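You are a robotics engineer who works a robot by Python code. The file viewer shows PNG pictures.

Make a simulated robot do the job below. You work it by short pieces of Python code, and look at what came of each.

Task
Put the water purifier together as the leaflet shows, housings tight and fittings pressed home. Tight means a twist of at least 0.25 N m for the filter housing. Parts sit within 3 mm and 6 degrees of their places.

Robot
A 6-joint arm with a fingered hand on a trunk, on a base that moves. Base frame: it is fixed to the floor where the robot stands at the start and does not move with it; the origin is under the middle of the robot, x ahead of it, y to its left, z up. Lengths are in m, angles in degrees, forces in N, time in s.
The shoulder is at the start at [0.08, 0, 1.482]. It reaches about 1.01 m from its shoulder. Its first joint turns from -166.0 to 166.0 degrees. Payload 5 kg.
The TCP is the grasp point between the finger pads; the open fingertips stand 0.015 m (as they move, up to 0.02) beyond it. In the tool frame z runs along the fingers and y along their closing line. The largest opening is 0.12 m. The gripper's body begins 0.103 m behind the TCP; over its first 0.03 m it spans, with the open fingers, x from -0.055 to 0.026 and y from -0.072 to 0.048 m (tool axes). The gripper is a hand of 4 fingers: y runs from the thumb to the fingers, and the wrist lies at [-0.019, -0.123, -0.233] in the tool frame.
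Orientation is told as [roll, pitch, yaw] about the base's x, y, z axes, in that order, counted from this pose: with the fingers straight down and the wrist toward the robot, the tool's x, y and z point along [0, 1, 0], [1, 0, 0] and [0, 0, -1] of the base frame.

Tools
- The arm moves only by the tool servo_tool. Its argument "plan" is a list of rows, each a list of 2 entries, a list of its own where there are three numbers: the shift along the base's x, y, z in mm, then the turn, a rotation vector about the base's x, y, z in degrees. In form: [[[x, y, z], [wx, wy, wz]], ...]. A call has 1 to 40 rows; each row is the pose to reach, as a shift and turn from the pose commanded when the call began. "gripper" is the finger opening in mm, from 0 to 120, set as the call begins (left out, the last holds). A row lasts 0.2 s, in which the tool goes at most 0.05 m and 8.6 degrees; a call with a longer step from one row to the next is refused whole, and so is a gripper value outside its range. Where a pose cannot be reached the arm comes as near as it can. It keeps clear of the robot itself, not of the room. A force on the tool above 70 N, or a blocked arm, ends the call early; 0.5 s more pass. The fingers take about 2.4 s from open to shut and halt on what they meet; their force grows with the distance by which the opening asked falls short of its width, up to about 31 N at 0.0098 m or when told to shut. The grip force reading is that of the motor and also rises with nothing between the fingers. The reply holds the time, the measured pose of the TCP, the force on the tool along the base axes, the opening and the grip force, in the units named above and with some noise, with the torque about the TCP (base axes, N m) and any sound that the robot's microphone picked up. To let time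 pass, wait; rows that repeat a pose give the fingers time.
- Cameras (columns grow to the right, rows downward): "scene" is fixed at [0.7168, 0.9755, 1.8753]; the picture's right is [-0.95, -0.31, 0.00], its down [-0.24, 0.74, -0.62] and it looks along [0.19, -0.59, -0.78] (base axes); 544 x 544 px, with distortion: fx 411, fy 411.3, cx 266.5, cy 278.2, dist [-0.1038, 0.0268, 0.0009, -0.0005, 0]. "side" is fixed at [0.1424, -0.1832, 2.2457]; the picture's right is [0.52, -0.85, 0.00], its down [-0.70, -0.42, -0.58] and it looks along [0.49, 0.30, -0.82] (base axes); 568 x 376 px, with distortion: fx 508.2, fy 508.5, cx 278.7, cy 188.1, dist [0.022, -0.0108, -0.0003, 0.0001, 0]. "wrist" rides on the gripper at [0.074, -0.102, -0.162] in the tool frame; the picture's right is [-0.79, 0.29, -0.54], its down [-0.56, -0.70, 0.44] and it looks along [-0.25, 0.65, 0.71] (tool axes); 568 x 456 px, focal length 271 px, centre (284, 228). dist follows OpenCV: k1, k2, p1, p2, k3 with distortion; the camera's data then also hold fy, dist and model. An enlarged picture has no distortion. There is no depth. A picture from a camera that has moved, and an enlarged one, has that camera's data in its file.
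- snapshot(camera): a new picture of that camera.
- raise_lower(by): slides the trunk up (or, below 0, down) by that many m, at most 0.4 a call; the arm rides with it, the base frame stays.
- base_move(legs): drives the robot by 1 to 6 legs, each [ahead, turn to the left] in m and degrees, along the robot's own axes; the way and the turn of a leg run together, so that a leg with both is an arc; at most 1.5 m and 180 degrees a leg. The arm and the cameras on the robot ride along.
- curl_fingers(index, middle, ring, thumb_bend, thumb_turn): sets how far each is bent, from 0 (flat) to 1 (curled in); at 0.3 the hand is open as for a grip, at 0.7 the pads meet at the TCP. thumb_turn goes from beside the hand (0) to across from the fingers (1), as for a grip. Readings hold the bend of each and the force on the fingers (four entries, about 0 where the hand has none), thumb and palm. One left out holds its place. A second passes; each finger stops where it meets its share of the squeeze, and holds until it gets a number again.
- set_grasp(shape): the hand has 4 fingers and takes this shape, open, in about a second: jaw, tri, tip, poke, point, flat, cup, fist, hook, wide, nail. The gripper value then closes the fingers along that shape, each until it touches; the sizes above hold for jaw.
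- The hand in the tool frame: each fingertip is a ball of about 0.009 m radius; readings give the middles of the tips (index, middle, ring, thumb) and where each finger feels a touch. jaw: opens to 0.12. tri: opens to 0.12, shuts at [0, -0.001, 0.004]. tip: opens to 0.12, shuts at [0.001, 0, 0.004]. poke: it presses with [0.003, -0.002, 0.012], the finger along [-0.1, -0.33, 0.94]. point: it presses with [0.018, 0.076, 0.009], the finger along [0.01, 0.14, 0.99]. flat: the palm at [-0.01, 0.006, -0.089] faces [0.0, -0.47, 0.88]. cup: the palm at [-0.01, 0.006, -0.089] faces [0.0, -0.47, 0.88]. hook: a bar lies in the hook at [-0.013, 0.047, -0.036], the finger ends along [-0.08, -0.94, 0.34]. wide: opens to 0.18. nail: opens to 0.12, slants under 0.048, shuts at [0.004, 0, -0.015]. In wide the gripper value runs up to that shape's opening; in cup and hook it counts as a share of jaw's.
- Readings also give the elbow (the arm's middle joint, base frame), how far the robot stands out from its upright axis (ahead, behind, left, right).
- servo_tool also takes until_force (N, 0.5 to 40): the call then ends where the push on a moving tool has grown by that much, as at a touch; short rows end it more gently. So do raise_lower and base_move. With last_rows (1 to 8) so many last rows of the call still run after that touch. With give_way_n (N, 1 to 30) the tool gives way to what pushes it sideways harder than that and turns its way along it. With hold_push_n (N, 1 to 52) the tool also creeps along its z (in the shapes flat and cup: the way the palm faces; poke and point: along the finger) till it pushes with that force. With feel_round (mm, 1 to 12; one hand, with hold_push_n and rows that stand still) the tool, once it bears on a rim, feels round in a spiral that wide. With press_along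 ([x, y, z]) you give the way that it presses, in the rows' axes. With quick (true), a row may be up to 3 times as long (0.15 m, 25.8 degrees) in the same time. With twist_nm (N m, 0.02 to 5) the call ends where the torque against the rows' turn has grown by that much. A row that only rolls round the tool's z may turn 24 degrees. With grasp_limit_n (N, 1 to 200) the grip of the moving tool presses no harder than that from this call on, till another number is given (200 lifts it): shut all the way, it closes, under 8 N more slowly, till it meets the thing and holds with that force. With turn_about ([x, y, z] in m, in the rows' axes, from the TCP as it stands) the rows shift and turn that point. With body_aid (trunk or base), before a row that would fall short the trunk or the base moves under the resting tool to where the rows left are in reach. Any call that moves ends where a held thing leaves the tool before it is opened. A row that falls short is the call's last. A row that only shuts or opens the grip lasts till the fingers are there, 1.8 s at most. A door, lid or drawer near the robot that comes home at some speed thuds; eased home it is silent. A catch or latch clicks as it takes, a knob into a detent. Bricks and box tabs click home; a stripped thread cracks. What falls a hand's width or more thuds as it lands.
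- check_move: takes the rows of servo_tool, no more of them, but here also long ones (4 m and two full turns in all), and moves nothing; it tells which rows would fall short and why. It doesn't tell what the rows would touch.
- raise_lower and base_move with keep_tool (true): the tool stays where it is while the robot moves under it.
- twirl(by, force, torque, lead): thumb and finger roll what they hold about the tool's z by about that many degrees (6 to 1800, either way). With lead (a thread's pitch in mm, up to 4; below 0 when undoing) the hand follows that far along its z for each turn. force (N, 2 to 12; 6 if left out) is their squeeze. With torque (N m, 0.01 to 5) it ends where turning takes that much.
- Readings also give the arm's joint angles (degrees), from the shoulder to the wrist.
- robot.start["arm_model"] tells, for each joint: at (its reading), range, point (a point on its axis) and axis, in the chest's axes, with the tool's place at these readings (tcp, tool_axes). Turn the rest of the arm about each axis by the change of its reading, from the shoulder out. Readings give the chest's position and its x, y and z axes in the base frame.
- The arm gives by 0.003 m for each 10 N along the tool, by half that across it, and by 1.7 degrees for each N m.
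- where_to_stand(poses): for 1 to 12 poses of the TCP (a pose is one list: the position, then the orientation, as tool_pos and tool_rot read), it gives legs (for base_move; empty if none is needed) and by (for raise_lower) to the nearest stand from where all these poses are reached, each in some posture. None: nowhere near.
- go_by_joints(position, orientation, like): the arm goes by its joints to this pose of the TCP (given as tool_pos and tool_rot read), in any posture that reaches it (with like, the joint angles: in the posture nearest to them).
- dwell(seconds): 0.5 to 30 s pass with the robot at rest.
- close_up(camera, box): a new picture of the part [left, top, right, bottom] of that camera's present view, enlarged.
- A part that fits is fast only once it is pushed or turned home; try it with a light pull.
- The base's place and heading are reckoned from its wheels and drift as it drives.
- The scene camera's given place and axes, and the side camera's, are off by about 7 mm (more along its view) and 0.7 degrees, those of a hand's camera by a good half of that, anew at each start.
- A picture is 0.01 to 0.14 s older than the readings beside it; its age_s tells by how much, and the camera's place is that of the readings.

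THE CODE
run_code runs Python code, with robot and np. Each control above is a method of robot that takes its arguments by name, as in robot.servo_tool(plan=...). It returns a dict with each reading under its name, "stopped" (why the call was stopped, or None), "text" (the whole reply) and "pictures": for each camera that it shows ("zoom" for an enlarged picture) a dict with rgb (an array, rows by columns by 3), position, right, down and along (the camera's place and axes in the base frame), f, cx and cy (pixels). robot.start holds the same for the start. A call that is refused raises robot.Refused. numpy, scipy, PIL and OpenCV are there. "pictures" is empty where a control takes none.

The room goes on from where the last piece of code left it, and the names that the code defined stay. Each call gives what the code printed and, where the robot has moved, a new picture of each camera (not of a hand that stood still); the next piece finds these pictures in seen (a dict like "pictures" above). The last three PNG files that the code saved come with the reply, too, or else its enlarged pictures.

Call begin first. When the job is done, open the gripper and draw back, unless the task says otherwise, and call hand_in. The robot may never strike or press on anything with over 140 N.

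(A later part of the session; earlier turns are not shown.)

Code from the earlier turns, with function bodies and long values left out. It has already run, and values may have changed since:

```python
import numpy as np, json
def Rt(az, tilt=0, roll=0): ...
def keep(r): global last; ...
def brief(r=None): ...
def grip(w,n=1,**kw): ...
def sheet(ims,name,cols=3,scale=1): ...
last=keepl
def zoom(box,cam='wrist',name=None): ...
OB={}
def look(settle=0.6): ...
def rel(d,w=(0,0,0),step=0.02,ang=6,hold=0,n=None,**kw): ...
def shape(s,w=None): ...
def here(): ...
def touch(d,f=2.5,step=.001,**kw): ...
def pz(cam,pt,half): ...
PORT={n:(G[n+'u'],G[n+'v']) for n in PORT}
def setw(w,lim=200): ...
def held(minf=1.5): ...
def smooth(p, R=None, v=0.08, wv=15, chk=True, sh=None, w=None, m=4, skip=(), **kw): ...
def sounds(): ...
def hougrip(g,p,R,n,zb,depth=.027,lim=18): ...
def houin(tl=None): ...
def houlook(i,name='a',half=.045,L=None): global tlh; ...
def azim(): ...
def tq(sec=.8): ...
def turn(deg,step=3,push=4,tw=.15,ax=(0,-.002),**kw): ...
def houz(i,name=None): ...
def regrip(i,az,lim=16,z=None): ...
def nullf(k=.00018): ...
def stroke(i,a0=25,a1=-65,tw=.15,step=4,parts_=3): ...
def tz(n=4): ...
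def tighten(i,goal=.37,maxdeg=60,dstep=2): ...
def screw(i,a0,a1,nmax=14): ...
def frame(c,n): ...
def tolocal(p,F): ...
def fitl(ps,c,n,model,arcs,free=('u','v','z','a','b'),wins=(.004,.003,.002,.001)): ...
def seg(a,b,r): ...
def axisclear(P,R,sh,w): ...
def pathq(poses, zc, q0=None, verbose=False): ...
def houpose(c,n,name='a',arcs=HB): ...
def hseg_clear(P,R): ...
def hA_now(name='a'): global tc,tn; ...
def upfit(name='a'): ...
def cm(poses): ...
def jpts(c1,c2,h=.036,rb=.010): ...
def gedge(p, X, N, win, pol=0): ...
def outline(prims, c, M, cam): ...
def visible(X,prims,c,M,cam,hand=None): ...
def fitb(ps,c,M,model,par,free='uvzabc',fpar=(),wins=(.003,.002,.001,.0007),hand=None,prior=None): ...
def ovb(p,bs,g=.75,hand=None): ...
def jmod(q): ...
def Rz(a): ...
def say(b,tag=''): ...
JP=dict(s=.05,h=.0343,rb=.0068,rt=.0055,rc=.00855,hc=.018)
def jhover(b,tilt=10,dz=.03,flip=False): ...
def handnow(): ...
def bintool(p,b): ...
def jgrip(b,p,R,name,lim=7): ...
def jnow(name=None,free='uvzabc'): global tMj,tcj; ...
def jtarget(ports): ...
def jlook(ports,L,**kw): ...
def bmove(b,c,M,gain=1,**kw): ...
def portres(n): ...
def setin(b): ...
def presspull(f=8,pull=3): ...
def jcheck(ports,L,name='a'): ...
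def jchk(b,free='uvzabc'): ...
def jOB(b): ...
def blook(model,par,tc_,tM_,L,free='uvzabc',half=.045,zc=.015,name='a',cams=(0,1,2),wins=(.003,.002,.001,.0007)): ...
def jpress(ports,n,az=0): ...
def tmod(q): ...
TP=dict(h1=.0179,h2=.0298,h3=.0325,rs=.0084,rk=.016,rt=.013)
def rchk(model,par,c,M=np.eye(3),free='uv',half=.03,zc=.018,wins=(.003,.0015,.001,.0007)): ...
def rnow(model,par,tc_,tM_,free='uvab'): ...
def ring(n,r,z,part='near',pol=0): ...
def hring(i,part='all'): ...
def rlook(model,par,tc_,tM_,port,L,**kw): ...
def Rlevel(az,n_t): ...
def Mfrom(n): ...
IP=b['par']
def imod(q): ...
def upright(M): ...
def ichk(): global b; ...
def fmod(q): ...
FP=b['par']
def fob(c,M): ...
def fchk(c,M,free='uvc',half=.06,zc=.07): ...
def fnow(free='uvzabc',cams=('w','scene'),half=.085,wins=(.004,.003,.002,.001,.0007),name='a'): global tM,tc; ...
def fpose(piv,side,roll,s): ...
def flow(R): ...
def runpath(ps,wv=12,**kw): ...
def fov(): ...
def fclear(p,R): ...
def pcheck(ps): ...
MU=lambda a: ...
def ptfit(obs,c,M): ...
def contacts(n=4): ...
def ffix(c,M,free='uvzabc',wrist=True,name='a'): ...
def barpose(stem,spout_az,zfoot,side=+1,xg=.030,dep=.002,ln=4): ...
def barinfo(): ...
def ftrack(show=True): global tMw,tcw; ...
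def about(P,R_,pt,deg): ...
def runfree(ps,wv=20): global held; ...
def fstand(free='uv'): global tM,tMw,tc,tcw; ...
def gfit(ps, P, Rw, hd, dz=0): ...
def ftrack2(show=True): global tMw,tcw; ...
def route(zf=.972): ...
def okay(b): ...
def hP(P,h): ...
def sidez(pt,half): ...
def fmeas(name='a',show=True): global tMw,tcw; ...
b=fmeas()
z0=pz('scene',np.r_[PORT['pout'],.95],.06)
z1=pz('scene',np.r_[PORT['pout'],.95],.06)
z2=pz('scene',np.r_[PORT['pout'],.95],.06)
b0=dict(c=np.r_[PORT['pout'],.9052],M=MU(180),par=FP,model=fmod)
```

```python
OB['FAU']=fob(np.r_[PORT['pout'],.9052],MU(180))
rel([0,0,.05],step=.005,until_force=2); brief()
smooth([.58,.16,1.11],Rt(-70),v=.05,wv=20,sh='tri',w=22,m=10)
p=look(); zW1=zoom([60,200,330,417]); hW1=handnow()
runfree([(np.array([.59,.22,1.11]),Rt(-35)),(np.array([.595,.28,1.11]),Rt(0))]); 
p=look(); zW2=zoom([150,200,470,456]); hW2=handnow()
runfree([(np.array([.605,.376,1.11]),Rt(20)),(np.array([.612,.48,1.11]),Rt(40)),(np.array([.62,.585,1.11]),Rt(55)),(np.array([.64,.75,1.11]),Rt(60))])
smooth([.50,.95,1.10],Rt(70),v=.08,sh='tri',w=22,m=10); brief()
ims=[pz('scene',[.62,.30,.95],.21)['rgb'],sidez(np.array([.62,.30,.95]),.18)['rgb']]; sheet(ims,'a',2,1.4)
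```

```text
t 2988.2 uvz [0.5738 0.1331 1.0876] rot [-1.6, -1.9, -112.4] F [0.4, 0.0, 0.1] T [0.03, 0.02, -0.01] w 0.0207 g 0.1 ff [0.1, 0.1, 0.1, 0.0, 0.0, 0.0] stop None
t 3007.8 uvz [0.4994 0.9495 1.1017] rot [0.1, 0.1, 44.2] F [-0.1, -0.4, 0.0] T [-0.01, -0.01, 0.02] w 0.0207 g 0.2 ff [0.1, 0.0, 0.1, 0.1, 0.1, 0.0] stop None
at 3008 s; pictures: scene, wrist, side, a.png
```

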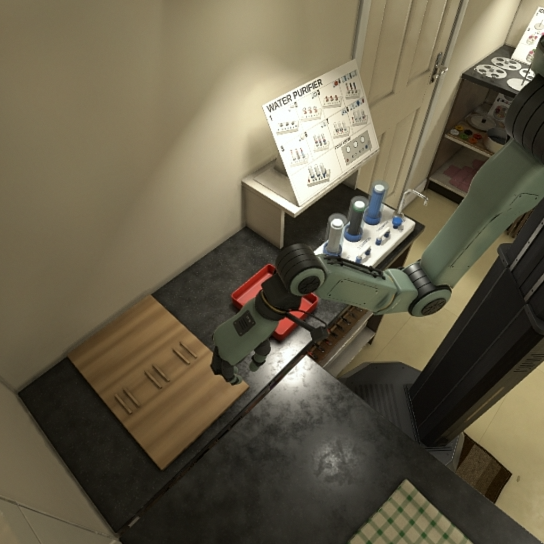

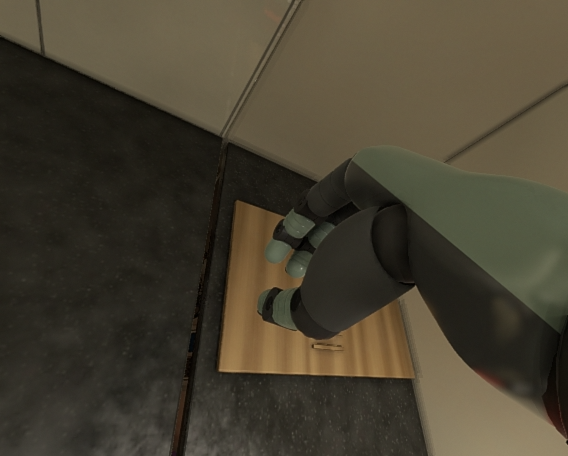

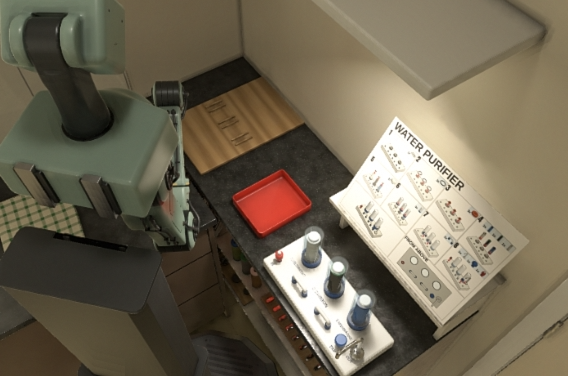

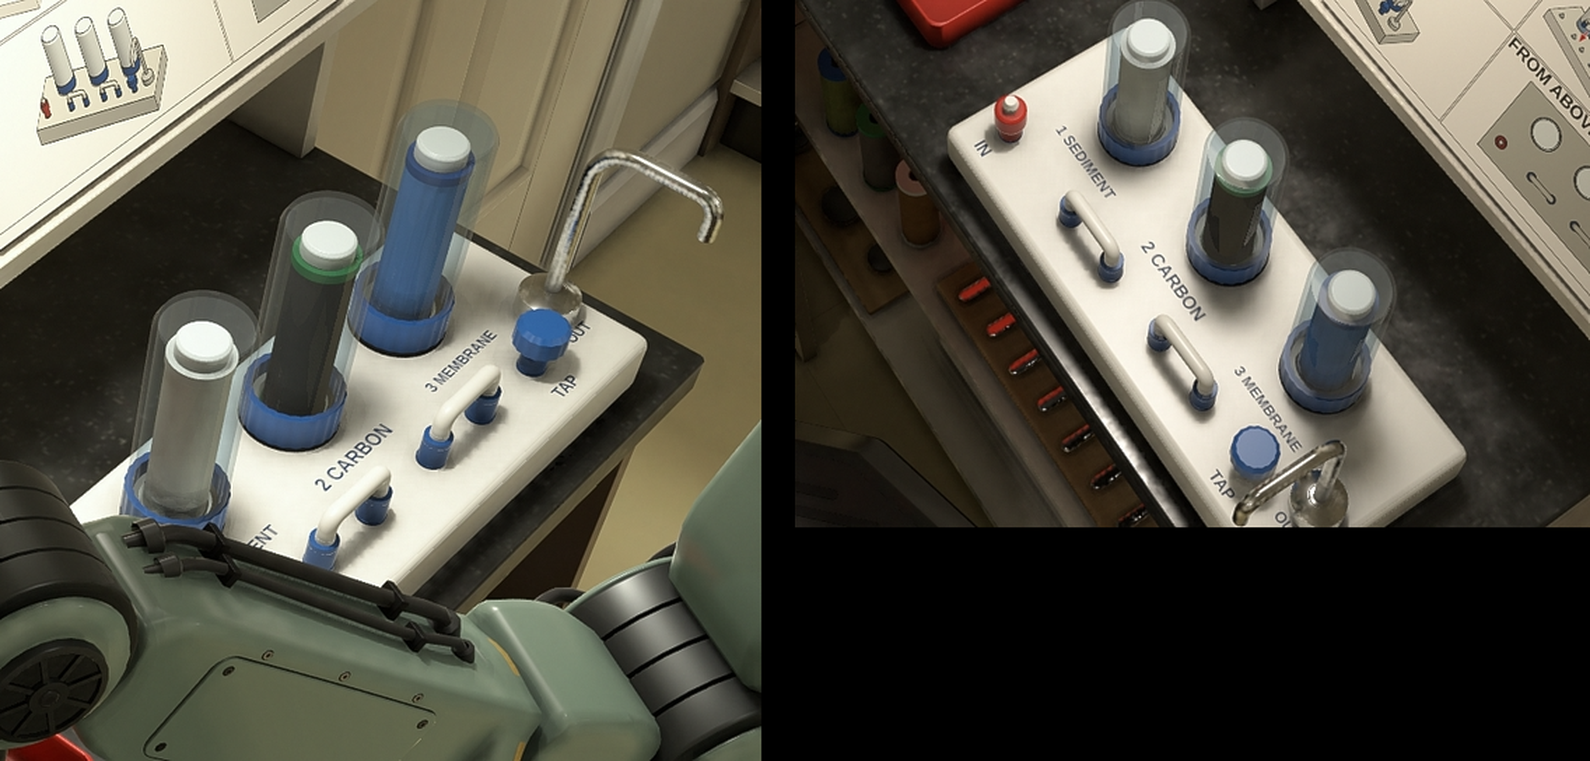

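```python
smooth([.33,1.02,1.12],Rt(90),v=.08,sh='tri',w=22,m=10)
shape('jaw'); setw(90); brief(); keep(robot.dwell(seconds=3)); print(sounds())
ims=[]
def final(name,model,par,c,M,half,zc,free='uvzab',dx=0):
    m=np.array(c)+M@[dx,0,zc]; ps=[pz('scene',m,half),sidez(m,half)]
    b=fitb(ps,c,M,model,par,free); 
    print(name,'off mm',((b['c']-c)*1000).round(1),'tilt',np.degrees(b['M'][:2,2]).round(1),'dyaw',round((np.degrees(np.arctan2(b['M'][1,0],b['M'][0,0])-np.arctan2(M[1,0],M[0,0]))+180)%360-180,1),'err',round(b['err'],2))
    ims.extend([ovb(z,[b],1,hand=None) for z in ps]); return b
final('faucet',fmod,FP,np.r_[PORT['pout'],.905],MU(180.3),.09,.065,'uvzabc',.03)
final('inlet',imod,IP,np.r_[PORT['pin'],.905],np.eye(3),.035,.024)
final('tap',tmod,TP,np.r_[PORT['ptap'],.905],np.eye(3),.035,.017)
for a,b_ in (('j1','j2'),('j3','j4')):
    final(a+b_,jmod,JP,np.r_[(np.array(PORT[a])+PORT[b_])/2,.905],MU(90.3),.045,.02,'uvzabc')
sheet(ims,'a',4,.72)
for i in range(3):
    try: print(i,houz(i))
    except Exception as e: print(i,e)
```

```text
t 3016.3 uvz [0.3307 1.0192 1.1184] rot [0.0, 0.0, 64.5] F [-0.2, 0.0, 0.0] T [0.01, 0.03, -0.01] w 0.0885 g 0.1 ff [0.1, 0.0, 0.0, 0.0, 0.0, 0.0] stop None
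[]
faucet off mm [-0.   0.2  0.7] tilt [-0.7  0.2] dyaw -0.1 err 0.24
inlet off mm [-0.  -0.2  0.2] tilt [0.3 0.3] dyaw -0.0 err 0.21
tap off mm [0.2 0.3 0.9] tilt [-0.2 -0.2] dyaw -0.0 err 0.16
j1j2 off mm [-0.1  0.3 -1.8] tilt [0.8 0.4] dyaw 0.0 err 0.21
j3j4 off mm [-0.1  0.2 -1.6] tilt [0.7 0.9] dyaw 0.8 err 0.2
0 (np.float64(0.9071), 0.15)
1 (np.float64(0.9071), 0.14)
2 (np.float64(0.9071), 0.13)
at 3019 s; pictures: scene, wrist, side, a.png
```

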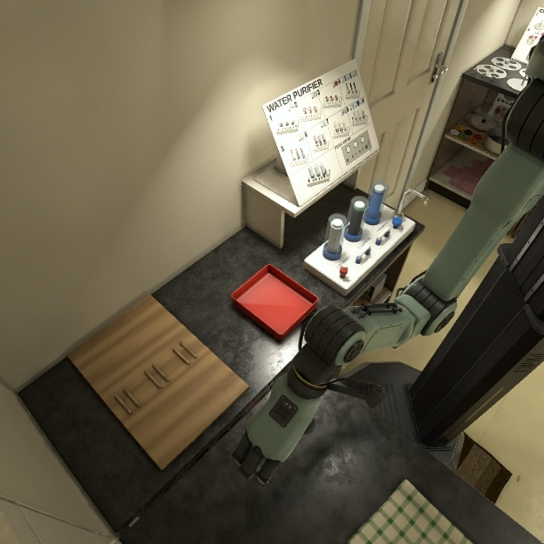

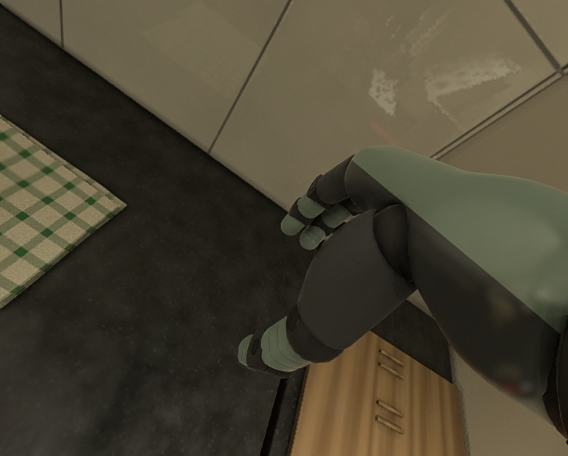

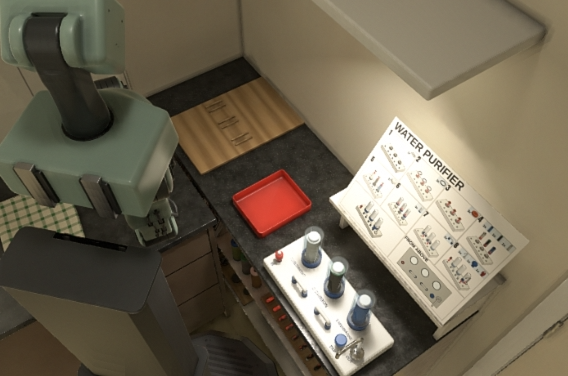

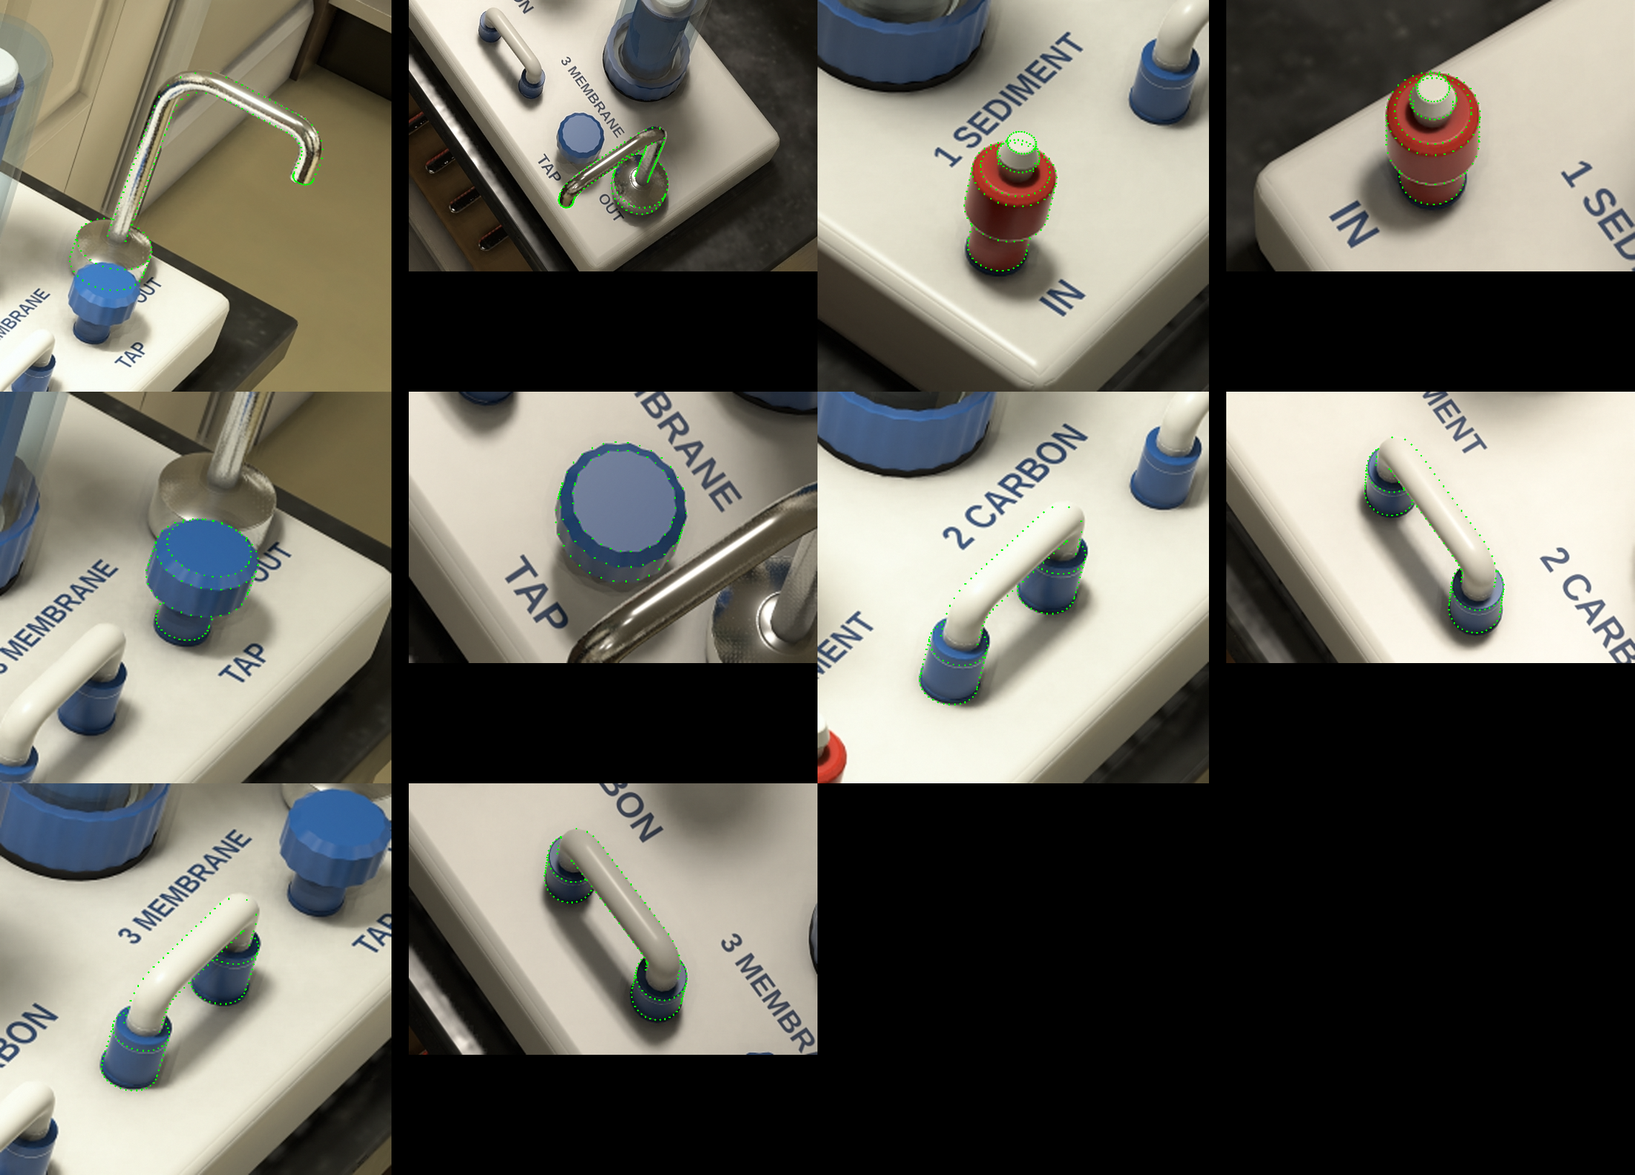

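```python
s0=robot.start['pictures']; a=robot.snapshot(camera='scene')['pictures']['scene']['rgb']; d=robot.snapshot(camera='side')['pictures']['side']['rgb']
sheet([s0['scene']['rgb'],a,s0['side']['rgb'],d],'a',2,1.35)
```

```text
at 3019 s; pictures: a.png
```

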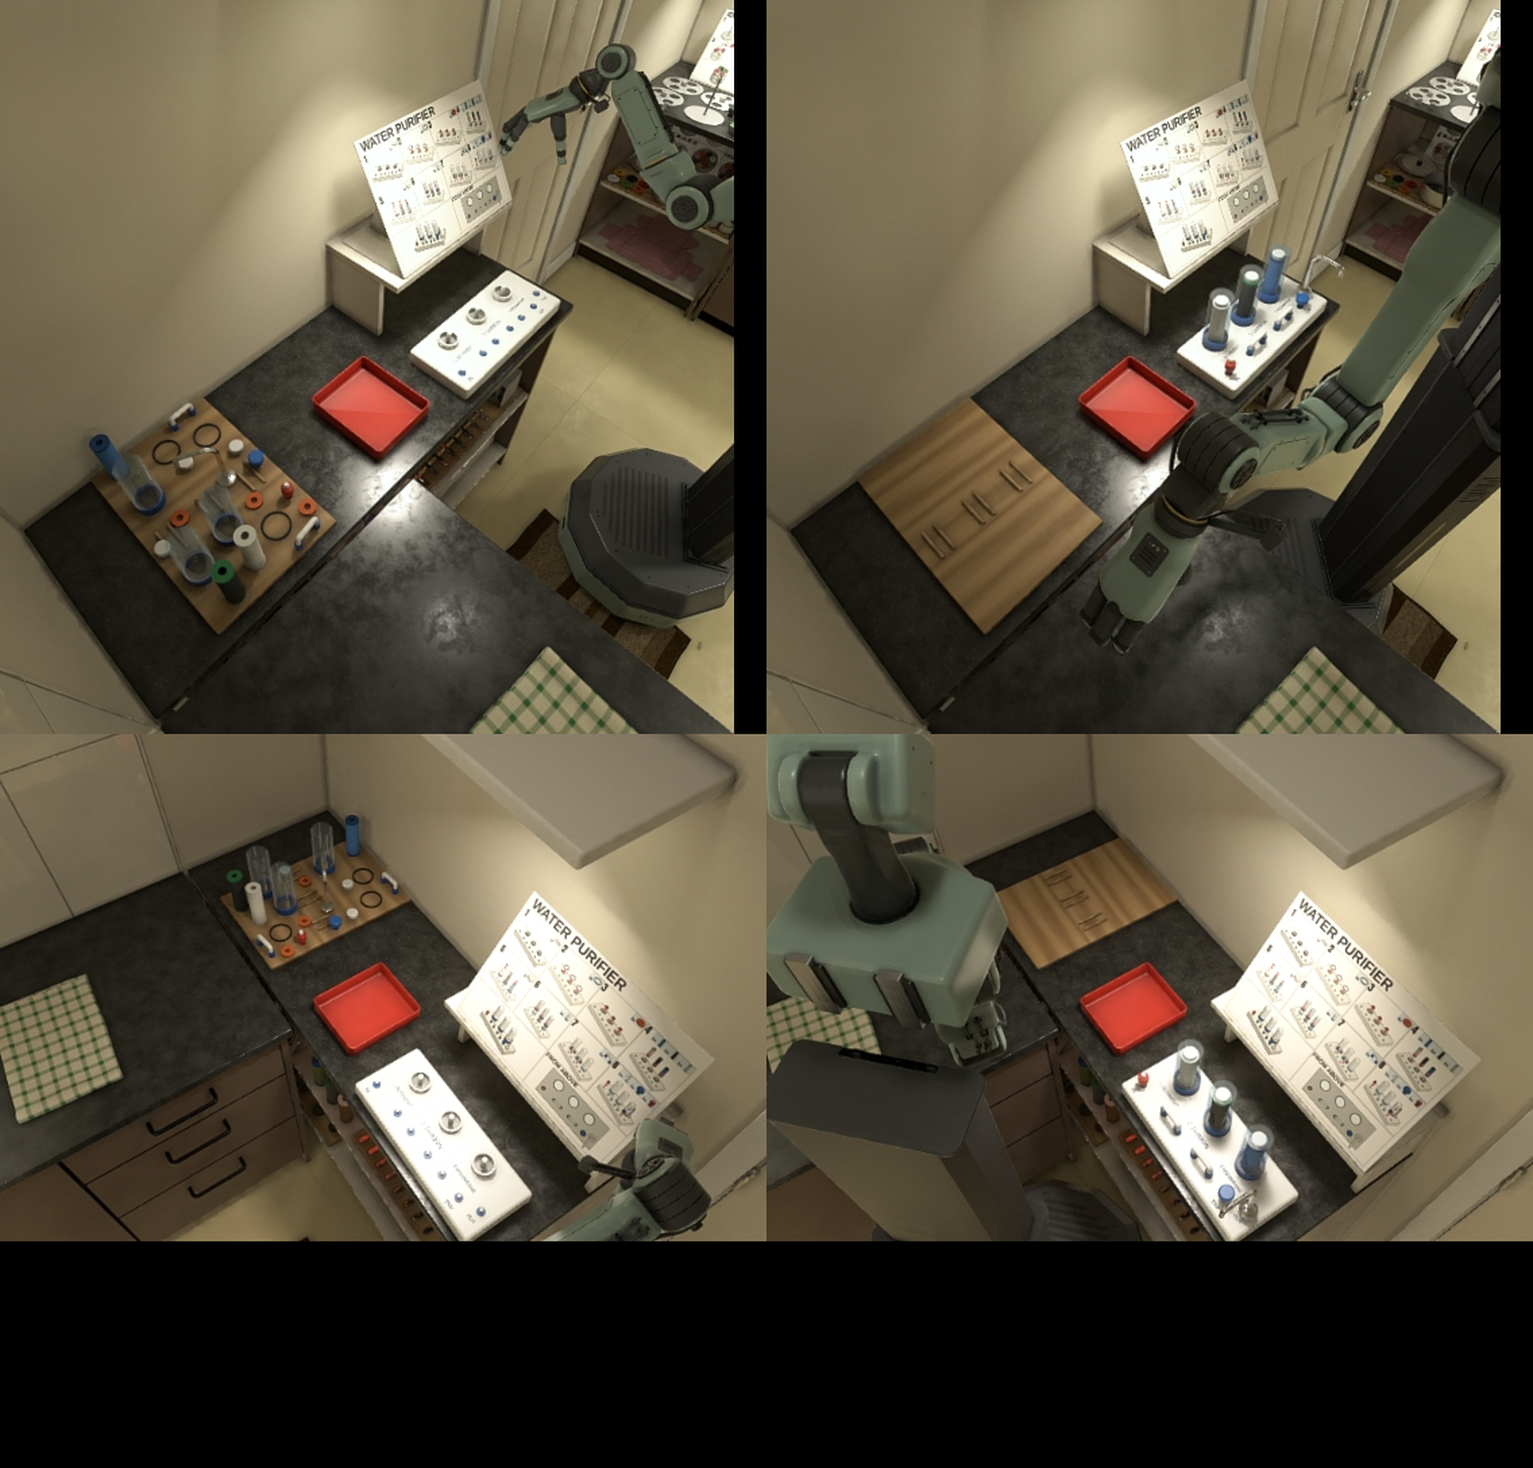

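Request:
hand_in()

```text
Handed in.
```

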